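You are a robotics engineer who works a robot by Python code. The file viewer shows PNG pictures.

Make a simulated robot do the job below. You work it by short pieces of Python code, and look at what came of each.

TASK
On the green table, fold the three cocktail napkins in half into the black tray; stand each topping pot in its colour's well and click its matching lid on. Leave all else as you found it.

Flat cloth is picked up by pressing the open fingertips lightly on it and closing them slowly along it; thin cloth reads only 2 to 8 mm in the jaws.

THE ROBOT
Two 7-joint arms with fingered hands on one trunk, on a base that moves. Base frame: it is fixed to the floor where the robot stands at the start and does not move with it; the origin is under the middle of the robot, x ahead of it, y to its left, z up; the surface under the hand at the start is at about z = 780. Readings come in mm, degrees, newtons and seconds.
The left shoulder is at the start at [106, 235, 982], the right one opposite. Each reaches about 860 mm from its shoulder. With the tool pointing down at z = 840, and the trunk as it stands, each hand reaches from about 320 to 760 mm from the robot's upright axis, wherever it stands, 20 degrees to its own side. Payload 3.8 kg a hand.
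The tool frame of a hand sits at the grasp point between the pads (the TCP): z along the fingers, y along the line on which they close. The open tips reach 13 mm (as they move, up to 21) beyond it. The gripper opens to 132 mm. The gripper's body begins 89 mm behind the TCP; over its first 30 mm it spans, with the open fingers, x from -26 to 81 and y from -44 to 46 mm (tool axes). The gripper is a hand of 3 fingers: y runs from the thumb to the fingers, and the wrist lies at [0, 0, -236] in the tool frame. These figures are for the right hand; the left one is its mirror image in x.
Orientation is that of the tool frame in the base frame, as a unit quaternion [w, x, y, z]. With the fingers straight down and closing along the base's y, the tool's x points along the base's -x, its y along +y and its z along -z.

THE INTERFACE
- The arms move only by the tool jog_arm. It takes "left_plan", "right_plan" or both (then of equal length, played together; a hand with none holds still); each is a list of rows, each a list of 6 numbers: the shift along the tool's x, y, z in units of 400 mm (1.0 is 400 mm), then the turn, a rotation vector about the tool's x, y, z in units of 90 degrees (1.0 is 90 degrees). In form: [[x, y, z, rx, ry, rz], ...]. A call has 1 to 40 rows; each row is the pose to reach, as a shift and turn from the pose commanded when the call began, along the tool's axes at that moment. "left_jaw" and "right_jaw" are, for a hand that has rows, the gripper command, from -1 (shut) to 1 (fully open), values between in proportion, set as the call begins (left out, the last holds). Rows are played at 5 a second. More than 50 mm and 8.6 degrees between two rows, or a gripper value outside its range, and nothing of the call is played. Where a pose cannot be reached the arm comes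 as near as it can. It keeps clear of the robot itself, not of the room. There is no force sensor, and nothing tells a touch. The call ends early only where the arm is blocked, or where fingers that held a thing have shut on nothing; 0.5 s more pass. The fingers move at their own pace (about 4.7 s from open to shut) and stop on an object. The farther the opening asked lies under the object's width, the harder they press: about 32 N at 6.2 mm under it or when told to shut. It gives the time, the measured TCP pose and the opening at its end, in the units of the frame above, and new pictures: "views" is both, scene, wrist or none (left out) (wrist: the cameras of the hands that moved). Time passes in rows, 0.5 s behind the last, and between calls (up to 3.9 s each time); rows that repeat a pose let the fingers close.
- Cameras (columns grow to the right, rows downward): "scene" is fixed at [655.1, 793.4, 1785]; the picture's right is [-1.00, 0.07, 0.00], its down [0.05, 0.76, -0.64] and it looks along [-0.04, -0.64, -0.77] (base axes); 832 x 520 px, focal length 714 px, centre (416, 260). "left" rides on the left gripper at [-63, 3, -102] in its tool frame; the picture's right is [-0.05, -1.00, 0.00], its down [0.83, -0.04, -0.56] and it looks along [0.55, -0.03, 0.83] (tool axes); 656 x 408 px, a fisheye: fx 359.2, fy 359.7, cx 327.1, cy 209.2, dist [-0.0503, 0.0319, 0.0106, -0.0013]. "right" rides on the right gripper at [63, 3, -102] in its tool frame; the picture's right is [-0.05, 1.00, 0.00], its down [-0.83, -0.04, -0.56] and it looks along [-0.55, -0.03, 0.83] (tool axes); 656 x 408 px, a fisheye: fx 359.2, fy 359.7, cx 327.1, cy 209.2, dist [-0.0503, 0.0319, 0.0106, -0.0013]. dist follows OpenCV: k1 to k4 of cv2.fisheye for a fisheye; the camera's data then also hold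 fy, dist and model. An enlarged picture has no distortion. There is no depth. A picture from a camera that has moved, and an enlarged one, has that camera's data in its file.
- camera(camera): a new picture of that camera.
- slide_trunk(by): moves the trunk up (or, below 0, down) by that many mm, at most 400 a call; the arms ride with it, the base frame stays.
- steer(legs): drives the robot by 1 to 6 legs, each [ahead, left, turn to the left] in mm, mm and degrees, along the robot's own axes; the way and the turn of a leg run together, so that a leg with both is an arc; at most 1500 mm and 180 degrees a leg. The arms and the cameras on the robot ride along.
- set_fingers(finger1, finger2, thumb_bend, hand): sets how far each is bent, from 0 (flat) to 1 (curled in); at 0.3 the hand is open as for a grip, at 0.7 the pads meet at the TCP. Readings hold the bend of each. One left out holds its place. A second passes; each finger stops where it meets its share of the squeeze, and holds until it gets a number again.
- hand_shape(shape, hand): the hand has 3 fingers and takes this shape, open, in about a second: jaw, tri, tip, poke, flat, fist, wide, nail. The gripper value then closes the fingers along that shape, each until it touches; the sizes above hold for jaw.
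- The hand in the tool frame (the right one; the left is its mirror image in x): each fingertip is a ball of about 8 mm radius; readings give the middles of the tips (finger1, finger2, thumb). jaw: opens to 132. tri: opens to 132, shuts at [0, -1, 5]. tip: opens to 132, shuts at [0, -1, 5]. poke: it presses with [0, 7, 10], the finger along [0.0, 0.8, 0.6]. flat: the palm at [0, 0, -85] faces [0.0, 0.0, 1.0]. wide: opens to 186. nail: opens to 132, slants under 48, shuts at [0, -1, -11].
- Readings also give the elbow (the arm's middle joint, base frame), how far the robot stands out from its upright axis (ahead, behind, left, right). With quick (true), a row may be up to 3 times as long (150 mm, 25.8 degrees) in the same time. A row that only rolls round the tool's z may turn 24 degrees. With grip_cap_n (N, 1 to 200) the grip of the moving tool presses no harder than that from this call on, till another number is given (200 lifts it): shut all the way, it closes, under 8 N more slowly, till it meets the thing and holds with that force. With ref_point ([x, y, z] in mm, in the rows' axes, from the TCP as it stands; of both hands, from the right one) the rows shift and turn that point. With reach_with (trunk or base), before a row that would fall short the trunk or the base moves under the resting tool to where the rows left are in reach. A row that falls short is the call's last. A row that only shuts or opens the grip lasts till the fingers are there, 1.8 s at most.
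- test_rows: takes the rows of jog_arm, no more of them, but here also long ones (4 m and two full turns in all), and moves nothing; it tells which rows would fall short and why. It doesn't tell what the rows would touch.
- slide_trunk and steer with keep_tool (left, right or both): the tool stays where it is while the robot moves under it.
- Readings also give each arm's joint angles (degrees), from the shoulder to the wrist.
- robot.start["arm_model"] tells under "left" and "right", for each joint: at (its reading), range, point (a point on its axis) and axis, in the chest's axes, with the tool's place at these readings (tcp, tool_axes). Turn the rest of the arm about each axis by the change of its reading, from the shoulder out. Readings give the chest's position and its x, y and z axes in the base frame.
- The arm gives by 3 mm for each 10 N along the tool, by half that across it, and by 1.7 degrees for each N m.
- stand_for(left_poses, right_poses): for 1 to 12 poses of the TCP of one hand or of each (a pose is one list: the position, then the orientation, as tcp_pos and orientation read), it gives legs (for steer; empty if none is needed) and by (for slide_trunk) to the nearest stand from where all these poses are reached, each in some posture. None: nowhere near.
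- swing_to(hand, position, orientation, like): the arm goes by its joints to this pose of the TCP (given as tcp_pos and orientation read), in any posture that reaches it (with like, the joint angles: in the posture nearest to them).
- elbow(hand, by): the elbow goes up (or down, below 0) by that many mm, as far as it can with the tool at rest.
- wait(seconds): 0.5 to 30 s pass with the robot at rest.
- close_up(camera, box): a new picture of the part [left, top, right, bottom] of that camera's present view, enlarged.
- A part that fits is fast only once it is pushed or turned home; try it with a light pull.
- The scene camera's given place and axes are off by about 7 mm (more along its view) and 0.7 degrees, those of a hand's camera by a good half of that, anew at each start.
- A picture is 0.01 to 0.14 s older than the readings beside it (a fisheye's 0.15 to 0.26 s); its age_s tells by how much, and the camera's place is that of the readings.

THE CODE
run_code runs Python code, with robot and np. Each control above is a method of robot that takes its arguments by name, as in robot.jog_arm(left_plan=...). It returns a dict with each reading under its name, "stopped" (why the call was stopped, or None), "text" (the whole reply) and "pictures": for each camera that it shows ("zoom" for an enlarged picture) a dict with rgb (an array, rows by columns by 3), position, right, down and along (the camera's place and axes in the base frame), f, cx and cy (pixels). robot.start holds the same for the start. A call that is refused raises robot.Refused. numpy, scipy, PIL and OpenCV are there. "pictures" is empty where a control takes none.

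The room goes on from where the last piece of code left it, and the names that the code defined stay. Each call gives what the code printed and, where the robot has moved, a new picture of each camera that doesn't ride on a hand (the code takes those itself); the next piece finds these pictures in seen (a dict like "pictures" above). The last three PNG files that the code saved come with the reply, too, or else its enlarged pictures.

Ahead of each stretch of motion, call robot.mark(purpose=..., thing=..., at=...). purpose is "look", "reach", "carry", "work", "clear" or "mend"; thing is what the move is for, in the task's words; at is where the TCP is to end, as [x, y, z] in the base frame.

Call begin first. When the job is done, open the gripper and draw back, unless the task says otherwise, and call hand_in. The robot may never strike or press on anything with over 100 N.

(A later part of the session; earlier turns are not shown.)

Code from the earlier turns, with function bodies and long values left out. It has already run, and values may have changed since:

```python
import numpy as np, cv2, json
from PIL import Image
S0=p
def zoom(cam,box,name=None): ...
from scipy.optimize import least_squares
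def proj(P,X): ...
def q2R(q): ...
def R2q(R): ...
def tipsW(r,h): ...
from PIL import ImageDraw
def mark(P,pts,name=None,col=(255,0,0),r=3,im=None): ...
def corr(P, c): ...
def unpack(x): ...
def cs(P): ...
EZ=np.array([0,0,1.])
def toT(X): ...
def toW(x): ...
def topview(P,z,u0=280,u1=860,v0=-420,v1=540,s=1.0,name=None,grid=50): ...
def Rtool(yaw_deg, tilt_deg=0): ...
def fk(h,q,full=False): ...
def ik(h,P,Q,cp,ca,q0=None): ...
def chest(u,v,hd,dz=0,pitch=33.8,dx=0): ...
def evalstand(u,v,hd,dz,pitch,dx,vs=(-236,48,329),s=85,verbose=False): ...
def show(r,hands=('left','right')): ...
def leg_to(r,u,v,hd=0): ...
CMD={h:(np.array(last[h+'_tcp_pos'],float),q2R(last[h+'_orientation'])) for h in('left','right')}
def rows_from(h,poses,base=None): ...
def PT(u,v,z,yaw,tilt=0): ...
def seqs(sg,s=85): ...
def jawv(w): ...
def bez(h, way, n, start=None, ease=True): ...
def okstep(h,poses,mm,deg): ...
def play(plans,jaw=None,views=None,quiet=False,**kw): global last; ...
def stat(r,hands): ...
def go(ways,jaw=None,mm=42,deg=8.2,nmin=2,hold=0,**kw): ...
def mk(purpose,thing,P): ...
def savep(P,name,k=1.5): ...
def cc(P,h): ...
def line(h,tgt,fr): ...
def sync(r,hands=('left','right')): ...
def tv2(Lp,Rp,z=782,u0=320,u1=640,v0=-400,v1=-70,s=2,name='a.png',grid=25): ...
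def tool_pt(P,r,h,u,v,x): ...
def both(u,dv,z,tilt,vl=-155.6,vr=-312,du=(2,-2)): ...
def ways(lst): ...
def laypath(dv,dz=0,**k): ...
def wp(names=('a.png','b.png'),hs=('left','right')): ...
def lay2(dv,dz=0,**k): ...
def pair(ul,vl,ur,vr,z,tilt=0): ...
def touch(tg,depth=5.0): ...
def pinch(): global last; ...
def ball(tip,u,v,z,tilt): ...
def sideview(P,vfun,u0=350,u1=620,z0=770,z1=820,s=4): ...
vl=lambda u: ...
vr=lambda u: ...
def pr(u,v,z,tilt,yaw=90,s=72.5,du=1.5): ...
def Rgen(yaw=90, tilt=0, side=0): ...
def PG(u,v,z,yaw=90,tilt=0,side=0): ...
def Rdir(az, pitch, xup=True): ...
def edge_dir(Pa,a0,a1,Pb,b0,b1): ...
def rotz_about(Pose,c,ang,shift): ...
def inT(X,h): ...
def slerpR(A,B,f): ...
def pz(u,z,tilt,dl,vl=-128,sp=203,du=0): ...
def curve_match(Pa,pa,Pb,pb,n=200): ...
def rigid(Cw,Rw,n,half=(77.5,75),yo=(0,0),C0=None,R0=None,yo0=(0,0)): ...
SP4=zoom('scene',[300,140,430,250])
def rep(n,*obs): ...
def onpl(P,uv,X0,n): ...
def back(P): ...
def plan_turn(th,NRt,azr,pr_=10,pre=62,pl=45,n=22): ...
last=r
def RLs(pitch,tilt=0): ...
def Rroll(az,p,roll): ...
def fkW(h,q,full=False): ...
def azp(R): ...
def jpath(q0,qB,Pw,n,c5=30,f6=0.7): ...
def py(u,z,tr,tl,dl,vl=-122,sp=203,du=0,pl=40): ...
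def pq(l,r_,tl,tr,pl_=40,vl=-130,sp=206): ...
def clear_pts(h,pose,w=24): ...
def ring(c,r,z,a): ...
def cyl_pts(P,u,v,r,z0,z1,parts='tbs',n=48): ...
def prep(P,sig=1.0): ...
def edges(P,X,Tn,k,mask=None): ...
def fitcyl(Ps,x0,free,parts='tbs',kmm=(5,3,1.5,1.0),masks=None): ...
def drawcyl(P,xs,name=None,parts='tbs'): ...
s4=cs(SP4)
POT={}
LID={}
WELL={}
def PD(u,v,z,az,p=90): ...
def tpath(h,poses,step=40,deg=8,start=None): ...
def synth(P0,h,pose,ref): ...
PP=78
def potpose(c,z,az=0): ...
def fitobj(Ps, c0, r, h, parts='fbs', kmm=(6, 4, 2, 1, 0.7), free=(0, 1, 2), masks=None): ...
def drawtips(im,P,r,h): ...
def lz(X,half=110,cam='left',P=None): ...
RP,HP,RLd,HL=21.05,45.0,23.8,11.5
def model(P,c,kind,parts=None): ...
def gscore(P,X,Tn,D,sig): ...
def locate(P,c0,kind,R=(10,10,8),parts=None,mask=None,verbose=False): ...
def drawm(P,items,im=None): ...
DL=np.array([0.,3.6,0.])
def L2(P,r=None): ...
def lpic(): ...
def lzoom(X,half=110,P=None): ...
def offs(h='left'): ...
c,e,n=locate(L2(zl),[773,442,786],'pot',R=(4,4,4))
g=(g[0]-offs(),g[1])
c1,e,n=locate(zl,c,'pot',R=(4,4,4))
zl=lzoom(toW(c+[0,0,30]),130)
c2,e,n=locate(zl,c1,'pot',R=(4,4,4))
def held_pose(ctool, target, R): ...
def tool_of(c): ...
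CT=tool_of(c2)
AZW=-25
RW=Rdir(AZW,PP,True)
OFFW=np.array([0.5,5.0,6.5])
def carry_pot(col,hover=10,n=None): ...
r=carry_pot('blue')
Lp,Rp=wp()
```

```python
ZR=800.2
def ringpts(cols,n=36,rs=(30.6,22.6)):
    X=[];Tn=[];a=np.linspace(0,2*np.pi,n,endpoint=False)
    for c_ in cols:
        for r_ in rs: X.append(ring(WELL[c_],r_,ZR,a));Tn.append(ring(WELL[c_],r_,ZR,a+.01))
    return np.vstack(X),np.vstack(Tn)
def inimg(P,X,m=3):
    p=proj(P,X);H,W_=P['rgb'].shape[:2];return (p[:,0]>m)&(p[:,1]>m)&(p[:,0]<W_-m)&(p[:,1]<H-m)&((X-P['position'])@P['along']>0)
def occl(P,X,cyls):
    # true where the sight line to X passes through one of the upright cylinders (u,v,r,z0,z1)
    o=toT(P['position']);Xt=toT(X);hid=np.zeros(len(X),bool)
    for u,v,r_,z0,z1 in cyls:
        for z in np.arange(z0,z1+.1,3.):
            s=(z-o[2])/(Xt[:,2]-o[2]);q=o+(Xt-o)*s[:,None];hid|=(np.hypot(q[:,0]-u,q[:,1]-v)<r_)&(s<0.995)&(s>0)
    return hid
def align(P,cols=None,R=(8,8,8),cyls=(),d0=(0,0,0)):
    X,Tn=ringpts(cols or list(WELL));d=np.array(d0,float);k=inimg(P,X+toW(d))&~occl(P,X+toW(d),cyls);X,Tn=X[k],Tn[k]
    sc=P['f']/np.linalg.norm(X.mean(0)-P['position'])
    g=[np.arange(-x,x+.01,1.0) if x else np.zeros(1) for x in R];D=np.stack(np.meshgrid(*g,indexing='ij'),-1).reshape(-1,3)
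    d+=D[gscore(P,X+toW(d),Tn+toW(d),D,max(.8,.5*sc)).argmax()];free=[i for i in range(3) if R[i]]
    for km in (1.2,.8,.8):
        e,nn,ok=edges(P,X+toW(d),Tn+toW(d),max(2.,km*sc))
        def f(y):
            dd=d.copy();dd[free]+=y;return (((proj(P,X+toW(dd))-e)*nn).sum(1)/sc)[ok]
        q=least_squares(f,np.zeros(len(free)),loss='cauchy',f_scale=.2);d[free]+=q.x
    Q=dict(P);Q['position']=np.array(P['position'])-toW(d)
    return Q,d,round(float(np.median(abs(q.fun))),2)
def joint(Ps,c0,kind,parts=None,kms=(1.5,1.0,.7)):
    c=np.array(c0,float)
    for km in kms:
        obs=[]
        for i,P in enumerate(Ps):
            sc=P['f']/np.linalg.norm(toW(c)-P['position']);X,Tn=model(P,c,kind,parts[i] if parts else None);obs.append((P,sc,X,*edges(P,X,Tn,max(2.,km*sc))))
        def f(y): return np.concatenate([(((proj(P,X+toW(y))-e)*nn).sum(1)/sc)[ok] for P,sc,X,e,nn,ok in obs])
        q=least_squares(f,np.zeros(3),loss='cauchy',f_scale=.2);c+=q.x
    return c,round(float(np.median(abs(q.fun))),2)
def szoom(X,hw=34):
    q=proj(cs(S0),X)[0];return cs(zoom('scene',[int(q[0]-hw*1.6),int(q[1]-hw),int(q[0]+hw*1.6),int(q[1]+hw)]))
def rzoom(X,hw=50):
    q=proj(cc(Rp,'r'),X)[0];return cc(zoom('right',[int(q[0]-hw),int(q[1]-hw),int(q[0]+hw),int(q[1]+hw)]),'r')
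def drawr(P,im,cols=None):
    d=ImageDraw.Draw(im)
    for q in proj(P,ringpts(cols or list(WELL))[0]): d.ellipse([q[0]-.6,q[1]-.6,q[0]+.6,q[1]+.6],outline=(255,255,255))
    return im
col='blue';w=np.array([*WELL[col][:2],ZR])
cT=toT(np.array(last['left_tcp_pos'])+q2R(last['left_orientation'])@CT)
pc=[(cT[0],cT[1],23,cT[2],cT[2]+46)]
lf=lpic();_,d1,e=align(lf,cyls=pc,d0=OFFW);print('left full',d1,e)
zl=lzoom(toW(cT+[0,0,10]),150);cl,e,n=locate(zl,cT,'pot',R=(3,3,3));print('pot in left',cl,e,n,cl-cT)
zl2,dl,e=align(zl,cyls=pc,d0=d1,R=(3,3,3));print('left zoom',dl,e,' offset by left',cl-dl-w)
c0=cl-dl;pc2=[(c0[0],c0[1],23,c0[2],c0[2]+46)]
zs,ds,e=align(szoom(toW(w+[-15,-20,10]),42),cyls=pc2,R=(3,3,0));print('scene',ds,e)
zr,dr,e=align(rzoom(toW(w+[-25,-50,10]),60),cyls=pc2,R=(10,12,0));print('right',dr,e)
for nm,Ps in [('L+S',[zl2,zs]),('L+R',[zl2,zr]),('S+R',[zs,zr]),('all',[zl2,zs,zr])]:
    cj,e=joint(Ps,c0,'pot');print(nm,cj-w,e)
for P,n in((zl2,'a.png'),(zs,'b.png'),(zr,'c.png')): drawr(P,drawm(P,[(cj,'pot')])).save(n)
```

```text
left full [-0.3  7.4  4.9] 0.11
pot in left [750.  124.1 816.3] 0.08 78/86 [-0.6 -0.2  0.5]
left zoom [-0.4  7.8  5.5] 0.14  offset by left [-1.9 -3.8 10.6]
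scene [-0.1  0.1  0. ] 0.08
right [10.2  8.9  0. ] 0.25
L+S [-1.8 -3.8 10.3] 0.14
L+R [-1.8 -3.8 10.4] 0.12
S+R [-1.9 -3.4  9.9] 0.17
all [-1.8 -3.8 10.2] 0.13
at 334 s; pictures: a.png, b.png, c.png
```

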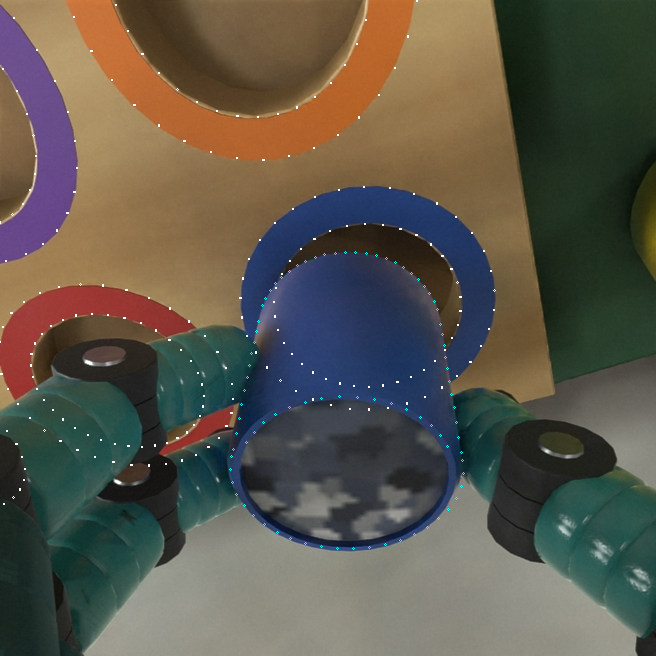

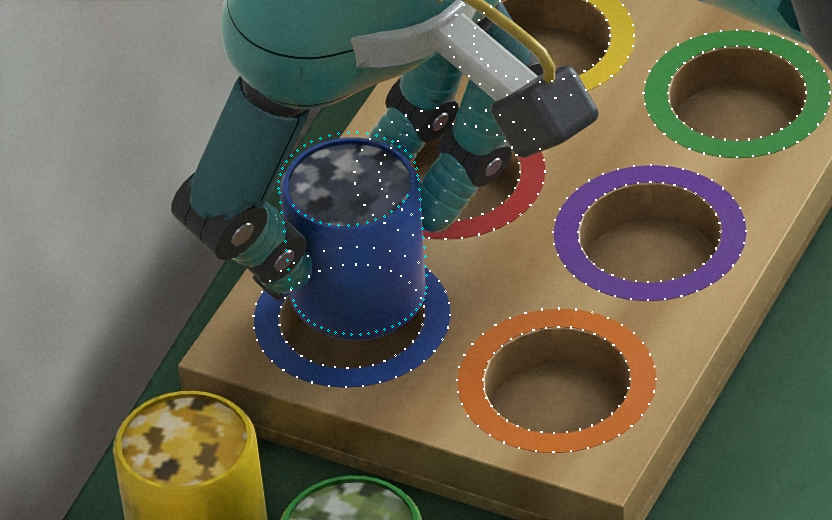

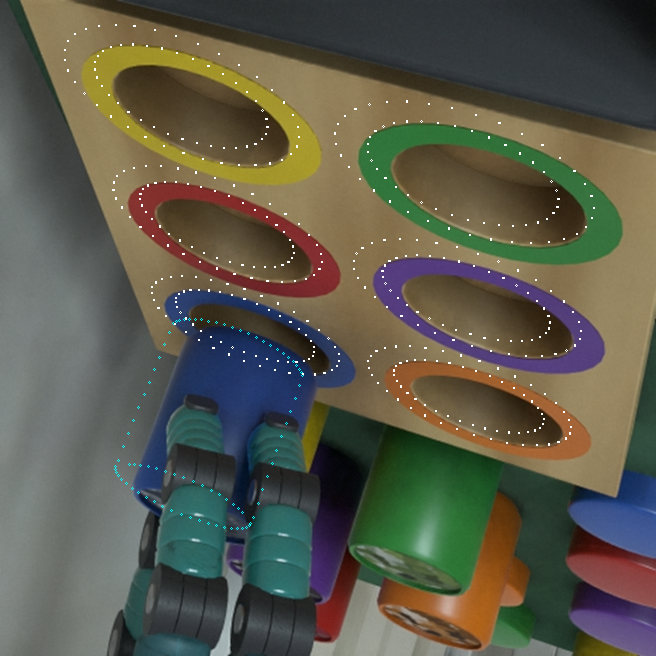

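```python
zr0=rzoom(toW(w+[-25,-50,10]),60);zr,DR,e=align(zr0,cyls=pc2,R=(25,40,0));print('right',DR,e)
zr,DR,e=align(zr0,cyls=pc2,R=(2,3,3),d0=DR);print('right',DR,e)
cr,e,n=locate(zr,cj,'pot',R=(4,0,4),parts='bs');print('by right',cr-w,e,n)
cs_,e,n=locate(zs,cj,'pot',R=(4,4,0));print('by scene',cs_-w,e,n)
drawr(zr,drawm(zr,[(cr,'pot')])).save('c.png')
```

```text
right [ 5.8 16.6  0. ] 0.13
right [ 4.8 13.1  1.5] 0.15
by right [-1.1 -3.8  7.1] 0.13 46/62
by scene [-2.4 -2.  10.2] 0.17 80/86
at 334 s; pictures: c.png
```

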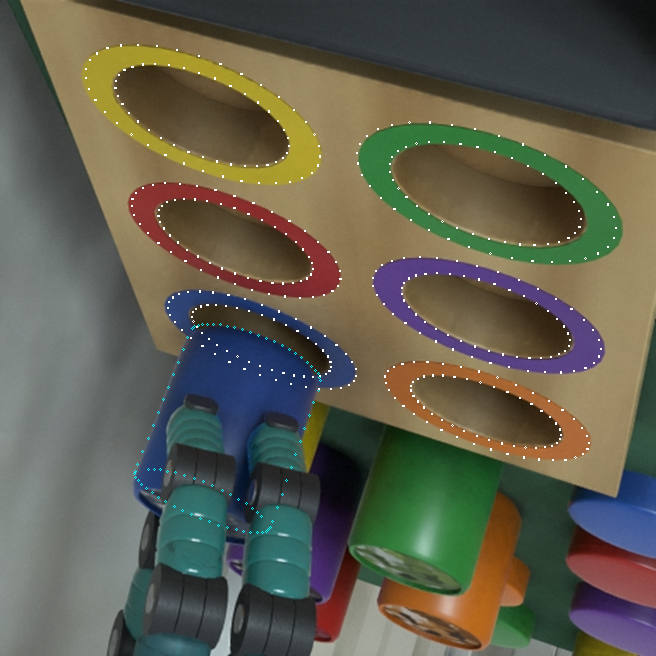

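```python
P0,R0=CMD['left'];e0=offs()
dd=toW([1.6,3.5,0])
r=play({'left':[(P0+dd-EZ*2,R0),(P0+dd-EZ*5,R0),(P0+dd-EZ*10,R0),(P0+dd-EZ*16,R0)]})
def meas_pot(col,draw=True,others=()):
    w=np.array([*WELL[col][:2],ZR]);cT=toT(np.array(last['left_tcp_pos'])+q2R(last['left_orientation'])@CT)
    pc=[(cT[0],cT[1],23,cT[2],cT[2]+46)]
    zl=lzoom(toW(cT+[0,0,10]),150);cl,e1,n=locate(zl,cT,'pot',R=(3,3,3))
    oc=[(WELL[k][0]+DLW[0],WELL[k][1]+DLW[1],23,790,837) for k in others]
    zl2,dl,e2=align(zl,cyls=pc+oc,d0=DLW,R=(5,5,4))
    off=cl-dl-w;print('in hand',np.round(cl-cT,1),e1,'rack',np.round(dl,1),e2,'OFFSET',np.round(off,1))
    if draw: drawr(zl2,drawm(zl2,[(cl-dl,'pot')])).save('a.png')
    return off,dl
DLW=dl.copy()
off,dl=meas_pot('blue')
zs=szoom(toW(w+[0,0,15]),28);Image.fromarray(zs['rgb']).save('b.png')
```

```text
t335.0 left T [752.  129.4 836.6] err [-2.1 -0.4 -0.9] ang [-0.2  0.2 -0.3] w 34.6 tips [[-11.2, 26.7, 4.5], [12.4, 24.7, 5.6], [-0.2, -24.7, 3.4]] q [130.2, 51.6, -117.3, 79.8, -66.5, 52.1, 110.4]
in hand [ 1.9 -2.2 -3. ] 0.14 rack [-0.6  7.9  6.3] 0.14 OFFSET [ 2.4 -2.1 -9.7]
at 335 s; pictures: scene, a.png, b.png
```

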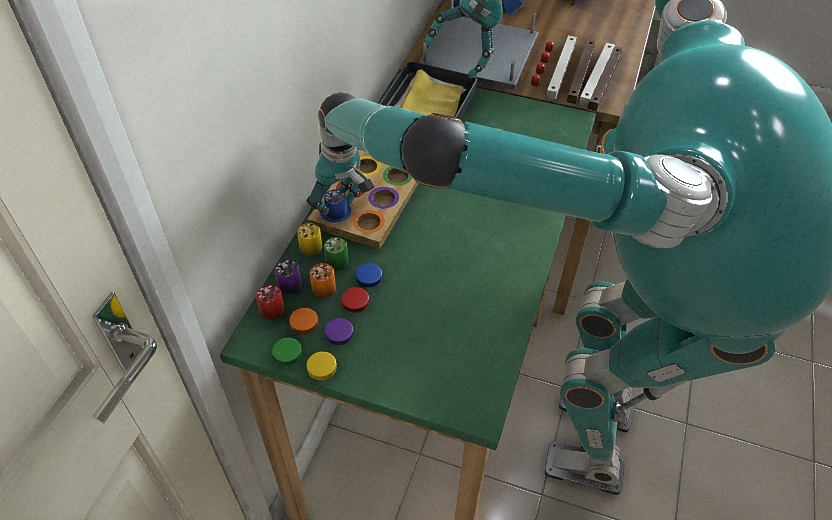

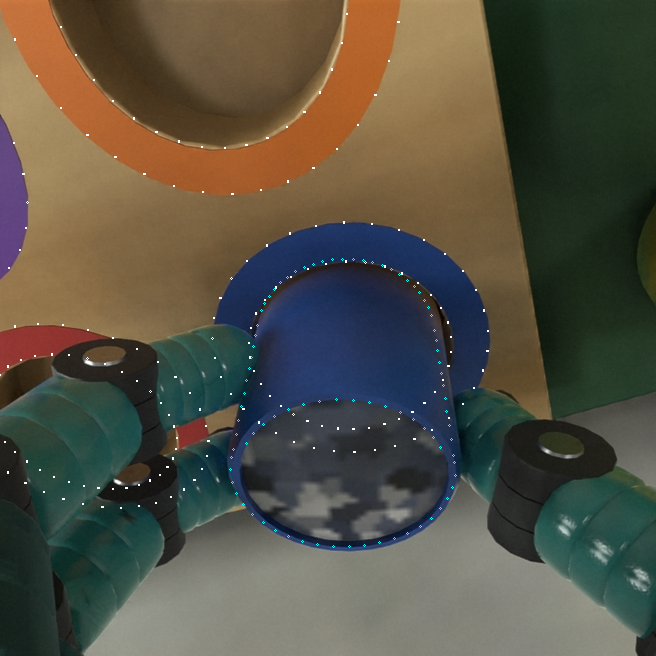

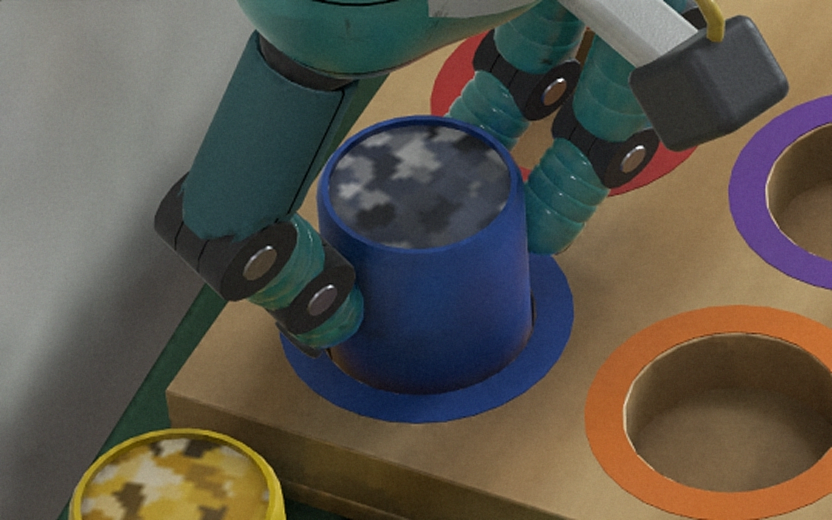

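```python
P0,R0=CMD['left']
r=play({'left':[(P0-EZ*5,R0),(P0-EZ*9,R0),(P0-EZ*11,R0)]})
zs=szoom(toW(w+[0,0,15]),28);Image.fromarray(zs['rgb']).save('b.png')
ct,e,n=locate(zs,w+[0,0,-15],'pot',R=(2,0,4),parts='fs');print(ct-w,e,n)
```

```text
t335.7 left T [752.5 128.9 831.1] err [-1.6 -1.   4.6] ang [-0.2 -0.1 -0.3] w 34.7 tips [[-11.2, 26.7, 4.5], [12.4, 24.7, 5.6], [-0.2, -24.7, 3.4]] q [129.5, 51.4, -117.4, 79.7, -66.9, 51.4, 110.6]
[ -0.5   0.  -11.6] 0.12 54/62
at 336 s; pictures: scene, b.png
```

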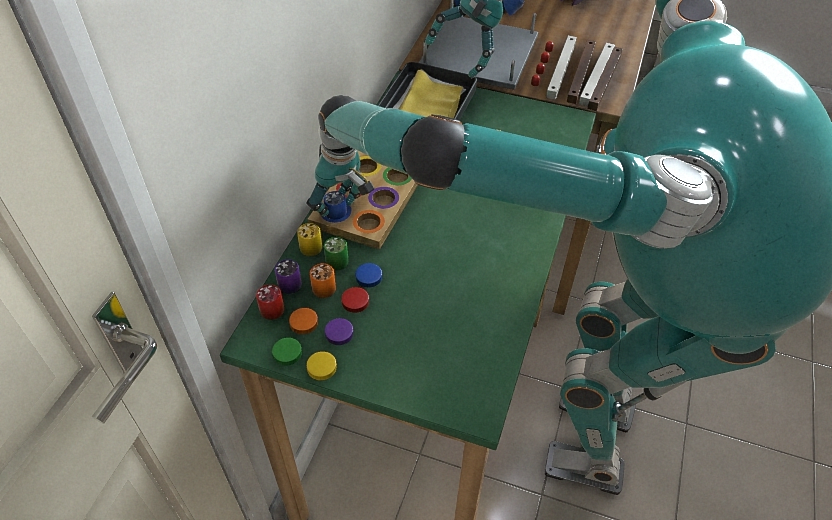

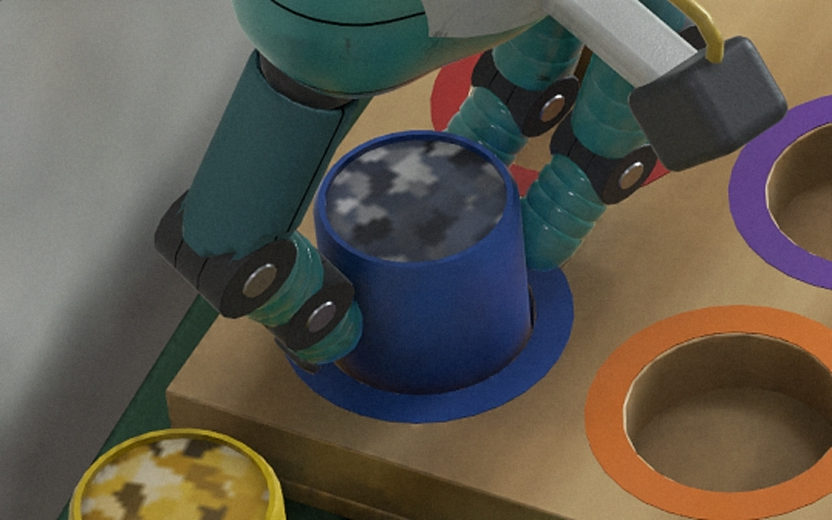

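```python
print(last['t'],toT(CMD['left'][0]),toT(last['left_tcp_pos']))
OFFP=np.array([0.5,6.3,7.0])
def release_and_go(next_pre,what,next_at,relief=4.5,open_=52,lift=42,nextjaw=None):
    P0,R0=CMD['left']
    mk('clear',what[0],P0+EZ*lift)
    r=play({'left':[(P0+EZ*relief,R0)]*3},jaw={'left':open_},quiet=True)
    P1=CMD['left'][0];d=next_pre[0]-P1;d[2]=0;L_=np.linalg.norm(d);d/=L_;top=max(P1[2]+lift+8,next_pre[0][2]+8)
    a=P1+d*min(25,.2*L_);a[2]=top;b=next_pre[0]-d*min(25,.2*L_);b[2]=top
    way=[(P1+EZ*(lift-14),R0),(a,slerpR(R0,next_pre[1],.12)),(b,slerpR(R0,next_pre[1],.92)),next_pre]
    mk('reach',what[1],next_at)
    r=go({'left':way},mm=40,jaw=None if nextjaw is None else {'left':nextjaw})
    if r['stopped']: sync(r,['left'])
    return r
def pot_pre(col):
    c=np.array([*POT[col][:2],780])+OFFP;return potpose(c,c[2]+45+24),potpose(c,c[2]+33)[0]
pre,at=pot_pre('red')
r=release_and_go(pre,('blue topping pot','red topping pot'),at,open_=54)
def find_pot(col):
    c0=np.array([*POT[col][:2],780])+OFFP
    zl=lzoom(toW(c0+[0,0,30]),120);c,e,n=locate(zl,c0,'pot',R=(7,7,6));print(col,'pot',np.round(c,1),e,n,'off',np.round(c-[*POT[col][:2],780],1))
    drawtips(drawm(zl,[(c,'pot')]),zl,last,'left').save('a.png');return c
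c=find_pot('red')
w=np.array([*WELL['blue'][:2],ZR]);zs=szoom(toW(w+[0,0,15]),28)
ct,e,n=locate(zs,w+[0,0,-15],'pot',R=(2,0,5),parts='fs');print('blue in well, scene',ct-w,e,n);drawr(zs,drawm(zs,[(ct,'pot')])).save('b.png')
zr,DR,e=align(rzoom(toW(w+[-25,-50,10]),60),cyls=[(w[0],w[1],23,785,832)],R=(2,3,3),d0=DR)
cr,e,n=locate(zr,w+[0,0,-15],'pot',R=(2,0,5),parts='fs');print('right',cr-w,e,n);drawr(zr,drawm(zr,[(cr,'pot')])).save('c.png')
```

```text
335.7 [754.1 129.9 826.5] [752.5 128.9 831.1]
t339.1 left T [766.6 371.6 859.1] err [-1.9 -0.4 -1.8] ang [-0.3  0.2 -0.5] w 53.0 tips [[-12.5, 35.7, 5.0], [12.0, 33.6, 5.2], [0.2, -34.2, 4.4]] q [127.2, 71.5, -120.4, 70.0, -63.0, 57.7, 105.0]
red pot [770.1 375.1 779.8] 0.09 85/86 off [ 1.1 10.2 -0.2]
blue in well, scene [  1.7   0.  -16.4] 0.0 1/62
right [  0.3   0.  -10.6] 0.15 53/62
at 339 s; pictures: scene, a.png, b.png, c.png
```

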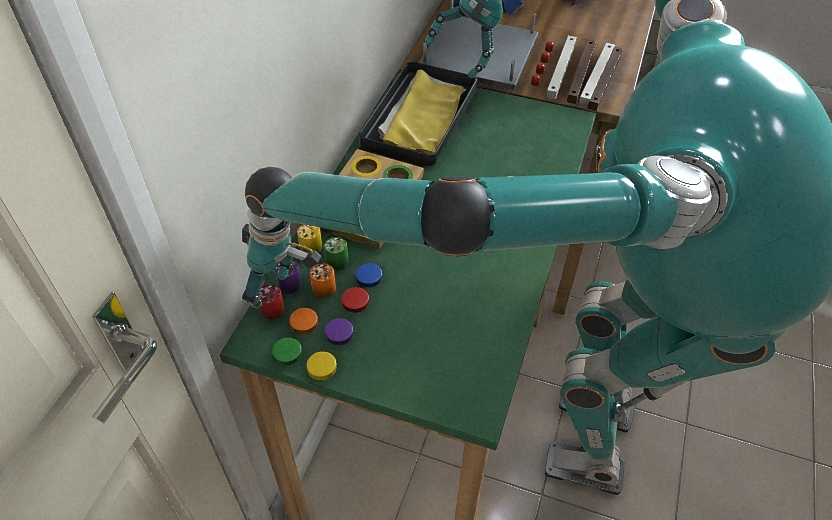

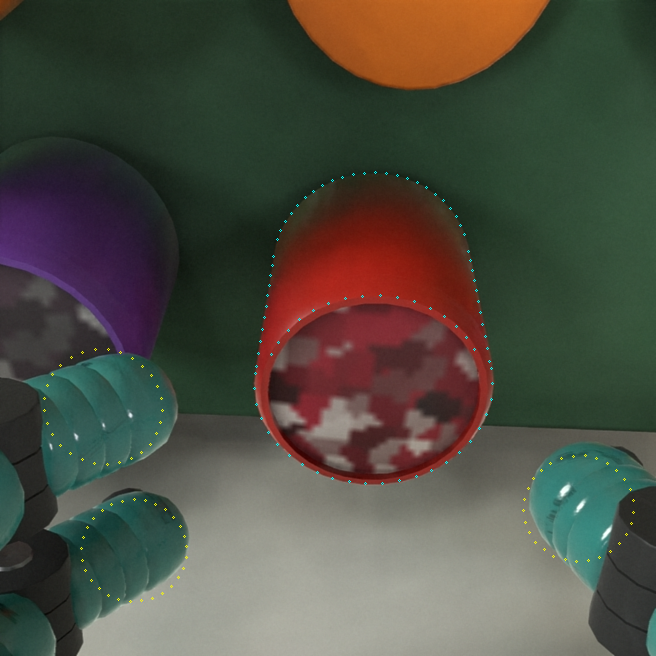

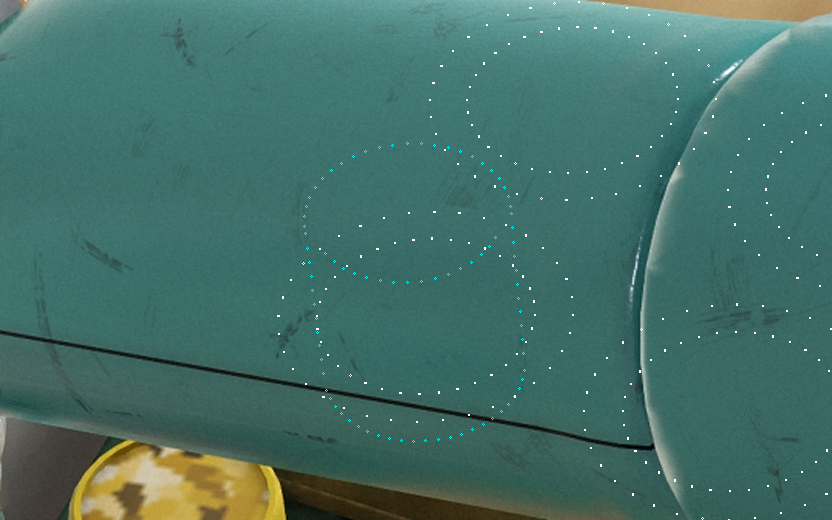

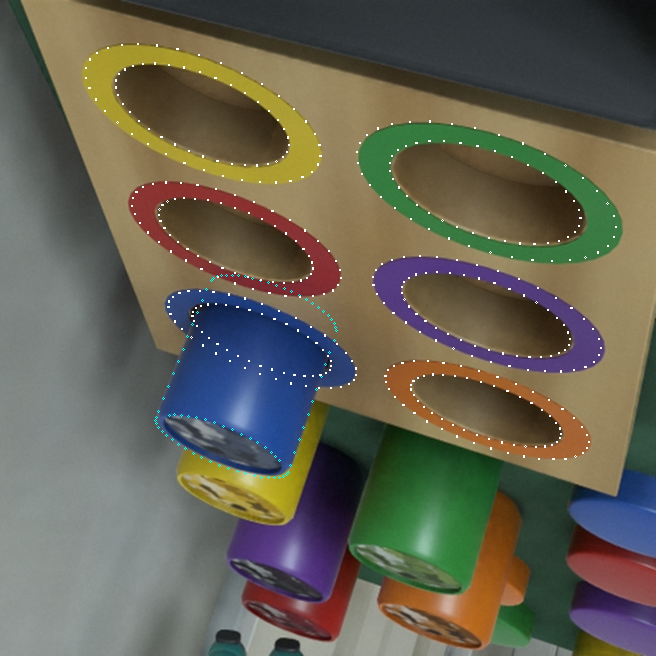

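```python
z1=rzoom(toW(w+[0,0,15]),28);z1['position']=np.array(z1['position'])-toW(DR)
im=Image.fromarray(z1['rgb']);d=ImageDraw.Draw(im);a=np.linspace(0,2*np.pi,40)
for zz,colr in((ZR+30,(255,0,0)),(ZR+33.5,(0,255,255))):
    for q in proj(z1,ring(w,RP,zz,a)): d.ellipse([q[0]-1,q[1]-1,q[0]+1,q[1]+1],outline=colr)
drawr(z1,im,['blue']).save('a.png')
wg=np.array([*WELL['green'][:2],ZR]);z2=rzoom(toW(wg),28);z2['position']=np.array(z2['position'])-toW(DR)
im=Image.fromarray(np.clip(z2['rgb']*1.6,0,255).astype(np.uint8));d=ImageDraw.Draw(im)
for zz,colr in((ZR-15,(255,0,0)),(ZR-12,(0,255,255))):
    for q in proj(z2,ring(wg,22.6,zz,a)): d.ellipse([q[0]-1,q[1]-1,q[0]+1,q[1]+1],outline=colr)
drawr(z2,im,['green']).save('b.png')
wo=np.array([*WELL['orange'][:2],ZR]);q=proj(s4,toW(wo))[0].astype(int)
im=Image.fromarray(np.clip(SP4['rgb']*1.6,0,255).astype(np.uint8)).crop((q[0]-100,q[1]-70,q[0]+100,q[1]+140)).resize((800,840),Image.BICUBIC);d=ImageDraw.Draw(im)
for zz,colr in((ZR-15,(255,0,0)),(ZR-12,(0,255,255))):
    for p in (proj(s4,ring(wo,22.6,zz,a))-[q[0]-100,q[1]-70]+.5)*4: d.ellipse([p[0]-1.5,p[1]-1.5,p[0]+1.5,p[1]+1.5],outline=colr)
im.save('c.png')
```

```text
at 339 s; pictures: a.png, b.png, c.png
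```

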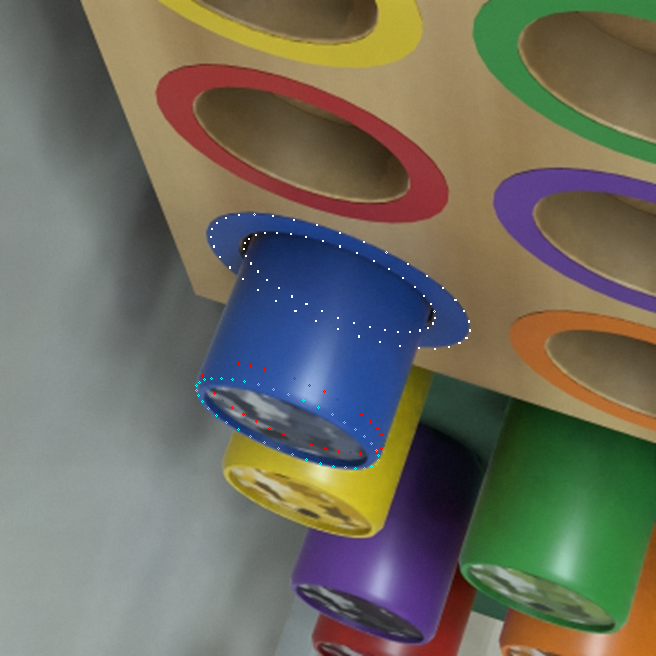

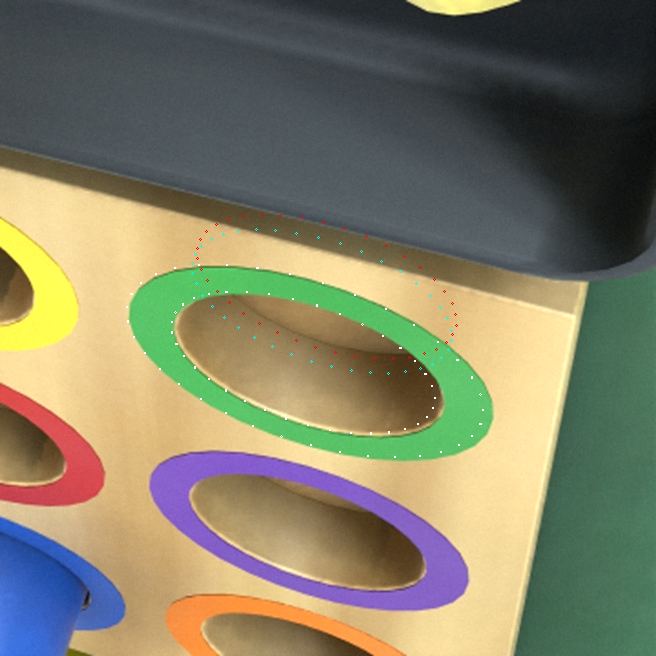

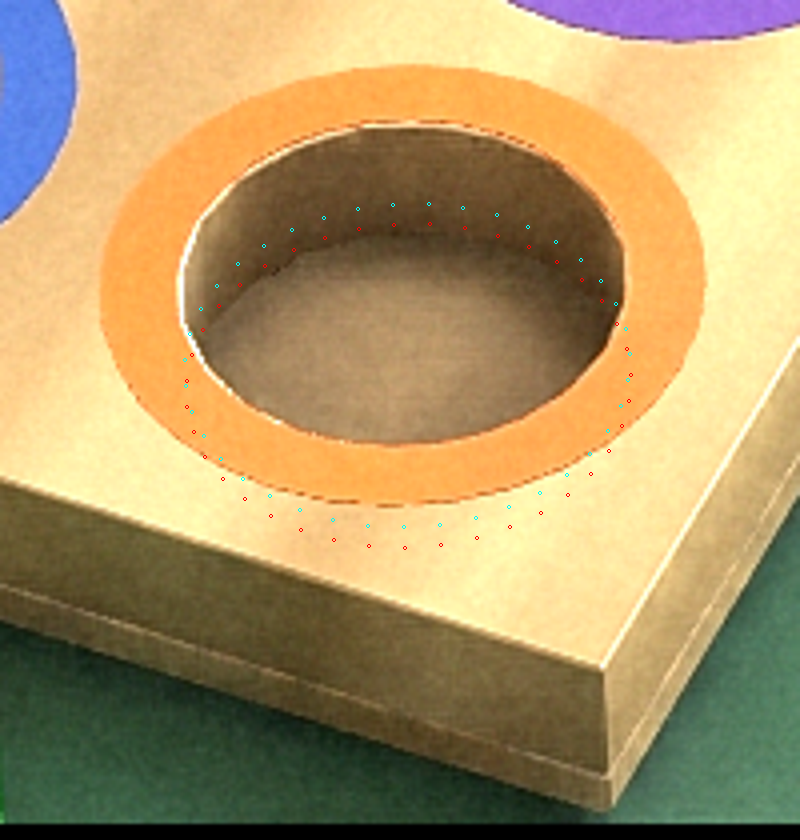

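```python
c=find_pot('red')
Lp=lpic();print(Lp.get('age_s'))
zl=lzoom(toW([*POT['purple'][:2],800]),70);Image.fromarray(np.clip(zl['rgb']*1.7,0,255).astype(np.uint8)).save('b.png')
zs=szoom(toW([*POT['orange'][:2],802]),24);Image.fromarray(np.clip(zs['rgb']*1.5,0,255).astype(np.uint8)).save('c.png')
for c_ in('orange','red'):
    x,e,n=locate(Lp,[LID[c_][0],LID[c_][1]+6,784],'lid',R=(6,6,7));print('lid',c_,x,e,n)
```

```text
red pot [770.1 375.1 779.8] 0.08 85/86 off [ 1.1 10.2 -0.2]
0.222
lid orange [706.7 378.3 778.1] 0.05 18/78
numpy/_core/fromnumeric.py:3860: RuntimeWarning: Mean of empty slice.
  return _methods._mean(a, axis=axis, dtype=dtype,
numpy/_core/_methods.py:144: RuntimeWarning: invalid value encountered in scalar divide
  ret = ret.dtype.type(ret / rcount)
lid red [633.5 297.2 777. ] nan 0/78
at 339 s; pictures: a.png, b.png, c.png
```

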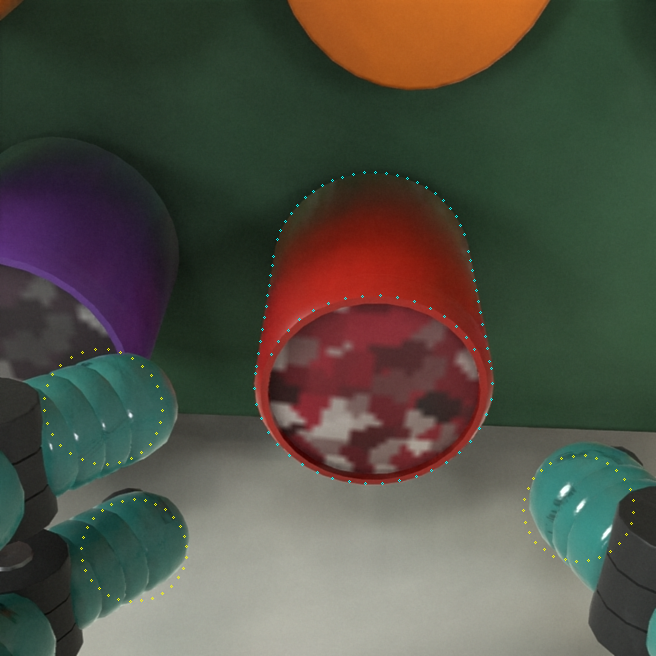

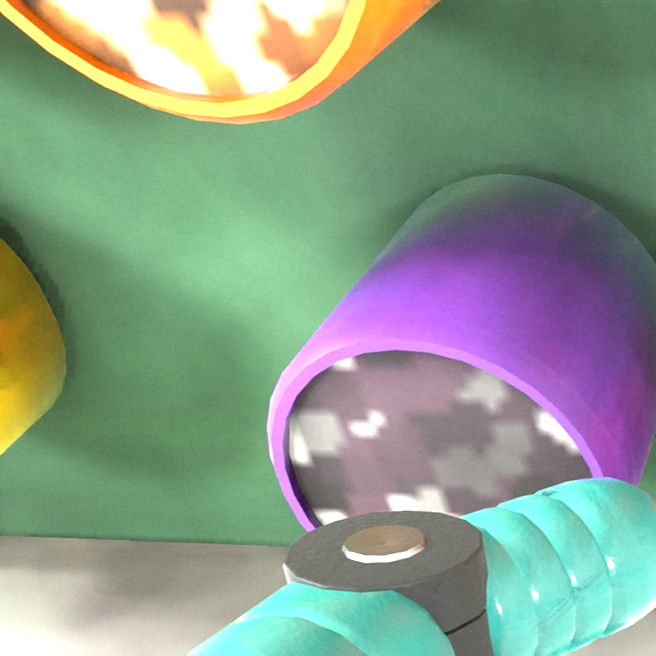

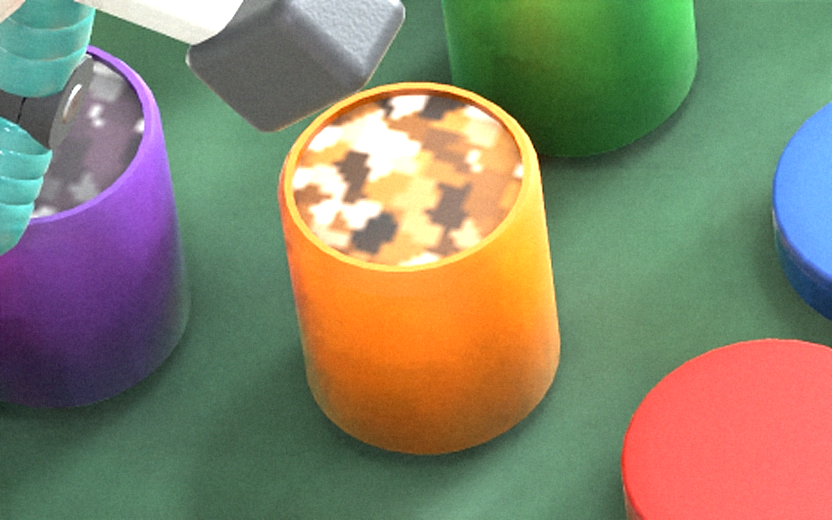

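```python
print(robot.camera(camera='left')['t'],last['t'])
r=robot.wait(seconds=0.5);last=r;stat(r,['left']);c=find_pot('red')
zs=szoom(toW([*POT['orange'][:2],802]),24)
def prof_pts(P,x):
    u,v,rb,H,ro,ri=x;o=toT(P['position']);a0=np.arctan2(o[1]-v,o[0]-u)
    X1,T1=cyl_pts(P,u,v,rb,780,780+H-8,parts='bs')
    a=a0+np.r_[np.linspace(1.9,2*np.pi-1.9,20),np.linspace(-1.1,1.1,16)];b=a0+np.linspace(-1.3,1.3,24)
    return np.vstack([X1,ring((u,v),ro,780+H,a),ring((u,v),ri,780+H,b)]),np.vstack([T1,ring((u,v),ro,780+H,a+.01),ring((u,v),ri,780+H,b+.01)])
x=np.array([*POT['orange'][:2],21.05,47,20,18.7])
for km in (4,3,2.5,2.5):
    X,Tn=prof_pts(zs,x);e,nn,ok=edges(zs,X,Tn,km);m=len(X)
    def f(y):
        Y=prof_pts(zs,y)[0];Y=Y if len(Y)==m else Y[np.linspace(0,len(Y)-1,m).round().astype(int)]
        return ((proj(zs,Y)-e)*nn).sum(1)[ok]
    s=least_squares(f,x,loss='cauchy',f_scale=.8);x=s.x;print(np.round(x,2),np.median(abs(s.fun)),ok.sum(),m)
im=Image.fromarray(zs['rgb']);d=ImageDraw.Draw(im)
for q in proj(zs,prof_pts(zs,x)[0]): d.ellipse([q[0]-1,q[1]-1,q[0]+1,q[1]+1],outline=(0,255,255))
im.save('c.png')
```

```text
Traceback (most recent call last):
  File "code197", line 1, in <module>
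    print(robot.camera(camera='left')['t'],last['t'])
          ~~~~~~~~~~~~~~~~~~~~~~~~~~~^^^^^
KeyError: 't'
at 339 s; pictures: none, as the robot has not moved
```

```python
r=robot.wait(seconds=0.5);last=r;stat(r,['left']);c=find_pot('red')
zs=szoom(toW([*POT['orange'][:2],802]),24)
def prof_pts(P,x):
    u,v,rb,H,ro,ri=x;o=toT(P['position']);a0=np.arctan2(o[1]-v,o[0]-u)
    X1,T1=cyl_pts(P,u,v,rb,780,819,parts='bs')
    a=a0+np.r_[np.linspace(1.9,2*np.pi-1.9,20),np.linspace(-1.1,1.1,16)];b=a0+np.linspace(-1.3,1.3,24)
    return np.vstack([X1,ring((u,v),ro,780+H,a),ring((u,v),ri,780+H,b)]),np.vstack([T1,ring((u,v),ro,780+H,a+.01),ring((u,v),ri,780+H,b+.01)])
x=np.array([*POT['orange'][:2],21.05,46,20,18.7])
for km in (4,3,2.5,2.5):
    X,Tn=prof_pts(zs,x);e,nn,ok=edges(zs,X,Tn,km);m=len(X)
    s=least_squares(lambda y:((proj(zs,prof_pts(zs,y)[0])-e)*nn).sum(1)[ok],x,loss='cauchy',f_scale=.8);x=s.x;print(np.round(x,2).tolist(),np.median(abs(s.fun)),ok.sum(),m)
im=Image.fromarray(zs['rgb']);d=ImageDraw.Draw(im)
for q in proj(zs,prof_pts(zs,x)[0]): d.ellipse([q[0]-1,q[1]-1,q[0]+1,q[1]+1],outline=(0,255,255))
im.save('c.png')
```

```text
t339.6 left T [766.5 371.7 859.1] err [-2.  -0.2 -1.8] ang [-0.3  0.2 -0. ] w 53.0 tips [[-12.5, 35.7, 5.0], [12.0, 33.6, 5.2], [0.2, -34.2, 4.4]] q [127.2, 71.4, -120.5, 70.0, -63.0, 57.7, 105.5]
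red pot [769.5 368.8 786.6] 0.06 86/86 off [0.5 3.9 6.6]
[703.72, 288.59, 21.07, 46.12, 19.91, 18.6] 0.18096588840459105 98 102
[703.71, 288.6, 21.08, 46.14, 19.89, 18.61] 0.16763328978460307 98 102
[703.7, 288.61, 21.07, 46.15, 19.88, 18.61] 0.20807275630876831 97 102
[703.7, 288.61, 21.07, 46.14, 19.88, 18.6] 0.21839228072669617 98 102
at 340 s; pictures: scene, a.png, c.png
```

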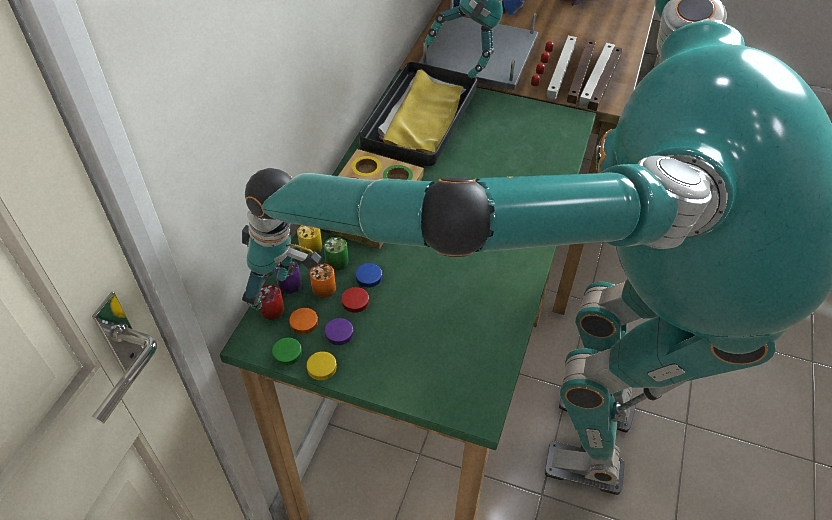

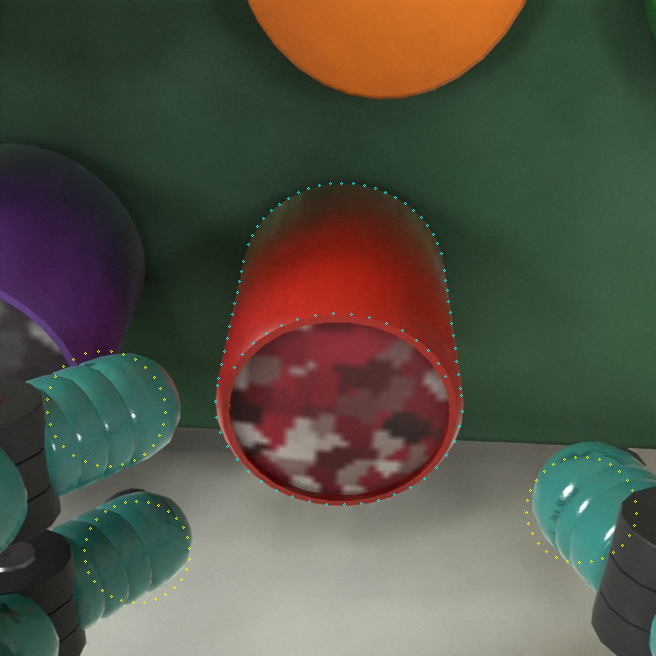

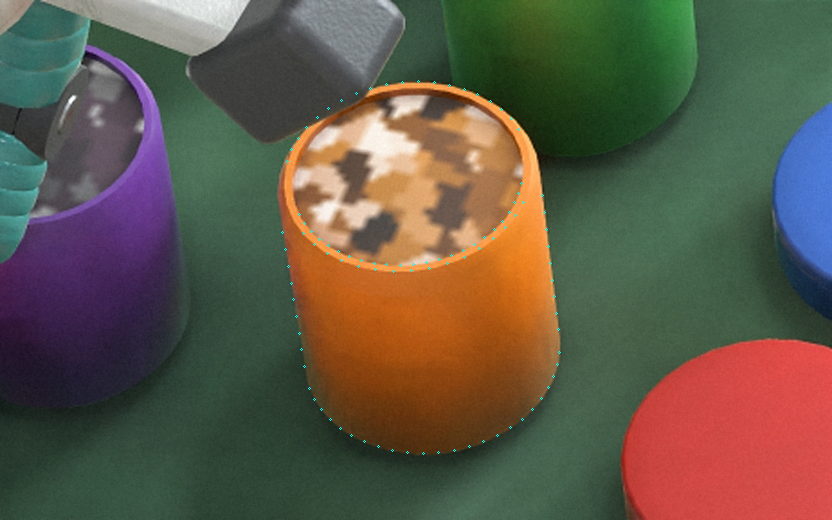

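```python
def grasp_pot(col,c):
    global CT
    g=potpose(c,c[2]+34.5);g=(g[0]-offs(),g[1])
    mk('reach',col+' topping pot',g[0])
    r=play({'left':bez('left',[(g[0]+EZ*20,g[1]),g],5)},quiet=True)
    if r['stopped']: sync(r,['left']);return None
    r=play({'left':[CMD['left']]*2},jaw={'left':0},grip_cap_n=15)
    if r['stopped']: sync(r,['left'])
    zl=lzoom(toW(c+[0,0,30]),130);c2,e,n=locate(zl,c,'pot',R=(4,4,4));CT=tool_of(c2);print('held',np.round(c2-c,1),e,n,'CT',np.round(CT,1))
    return r
def carry_pot(col,hover=9):
    w=WELL[col];tg=np.array([w[0],w[1],ZR])+DLW
    c0=toT(CMD['left'][0]+CMD['left'][1]@CT);R0=CMD['left'][1];tg=tg-toT(offs());d=tg[:2]-c0[:2];L_=np.linalg.norm(d);d/=L_
    end=held_pose(CT,tg+[0,0,hover],RW)
    way=[held_pose(CT,c0+[0,0,40],R0),held_pose(CT,[*(c0[:2]+d*min(22,L_*.2)),c0[2]+70],slerpR(R0,RW,.1)),held_pose(CT,[*(tg[:2]-d*min(22,L_*.2)),c0[2]+72],slerpR(R0,RW,.9)),held_pose(CT,tg+[0,0,hover+24],RW),end]
    mk('carry',col+' topping pot',end[0]-EZ*24)
    r=go({'left':way},mm=36,hold=2)
    if r['stopped']: sync(r,['left'])
    return r
PLACED=['blue']
def meas_hover(col):
    global DLW,DR
    w=np.array([*WELL[col][:2],ZR]);cT=toT(np.array(last['left_tcp_pos'])+q2R(last['left_orientation'])@CT)
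    oc=lambda d:[(WELL[k][0]+d[0],WELL[k][1]+d[1],23,790+d[2],835+d[2]) for k in PLACED]
    pc=[(cT[0],cT[1],23,cT[2],cT[2]+46)]
    _,d1,e=align(lpic(),cyls=pc+oc(DLW),d0=DLW,R=(6,6,5))
    zl=lzoom(toW(cT+[0,0,10]),150);cl,e1,n=locate(zl,cT,'pot',R=(3,3,3))
    zl2,dl,e2=align(zl,cyls=pc+oc(d1),d0=d1,R=(2,2,2));c0=cl-dl;DLW=dl.copy()
    print('in hand',np.round(cl-cT,1),e1,'rack',np.round(d1,1),np.round(dl,1),e2,'LEFT',np.round(c0-w,1))
    pc2=[(c0[0],c0[1],23,c0[2],c0[2]+46)]+oc(np.zeros(3))
    zs,ds,e=align(szoom(toW(w+[-10,0,10]),42),cyls=pc2,R=(3,3,0))
    zr,dr,e3=align(rzoom(toW([715,50,810]),62),cyls=pc2,R=(2,2,2),d0=DR)
    cr,e4,n=locate(zr,c0,'pot',R=(3,0,3),parts='bs');cq,e5,n2=locate(zs,c0,'pot',R=(3,3,0))
    print('scene rack',np.round(ds,1),e,'SCENE',np.round(cq-w,1),e5,n2,'| right rack',np.round(dr,1),e3,'RIGHT',np.round(cr-w,1),e4,n)
    for P,n_ in((zl2,'a.png'),(zs,'b.png'),(zr,'c.png')): drawr(P,drawm(P,[(c0,'pot')])).save(n_)
    return c0-w
DLW=np.array([-0.5,7.5,6.5])
r=grasp_pot('red',c)
if r and 30<r['left_grip_width']<42:
    r=carry_pot('red');off=meas_hover('red')
```

```text
t342.5 left T [768.4 369.4 826.5] err [-2.  -0.4 -1.2] ang [-0.3  0.2 -0. ] w 35.0 tips [[-11.9, 26.4, 5.5], [12.1, 25.3, 5.0], [0.1, -24.3, 4.0]] q [124.5, 69.1, -122.6, 69.1, -61.6, 53.2, 105.3]
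held [ 0.2 -0.2  1. ] 0.12 81/86 CT [-6.7  0.6 38.4]
t346.2 left T [746.8  58.2 855. ] err [-2.1 -0.7 -0.9] ang [-0.4  0.1 -0.1] w 35.0 tips [[-11.9, 26.4, 5.5], [12.1, 25.3, 5.0], [0.1, -24.3, 4.0]] q [132.6, 43.9, -115.1, 77.4, -65.7, 54.5, 117.0]
in hand [-0.2 -0.2  0.2] 0.09 rack [-0.8  7.7  6.2] [-0.7  8.   6.7] 0.13 LEFT [-0.1 -1.2  9.4]
scene rack [-0.2  0.   0. ] 0.08 SCENE [-0.5 -0.7  9.4] 0.21 81/86 | right rack [ 4.6 13.3  1.6] 0.14 RIGHT [ 0.3 -1.2  6.5] 0.13 42/62
at 346 s; pictures: scene, a.png, b.png, c.png
```

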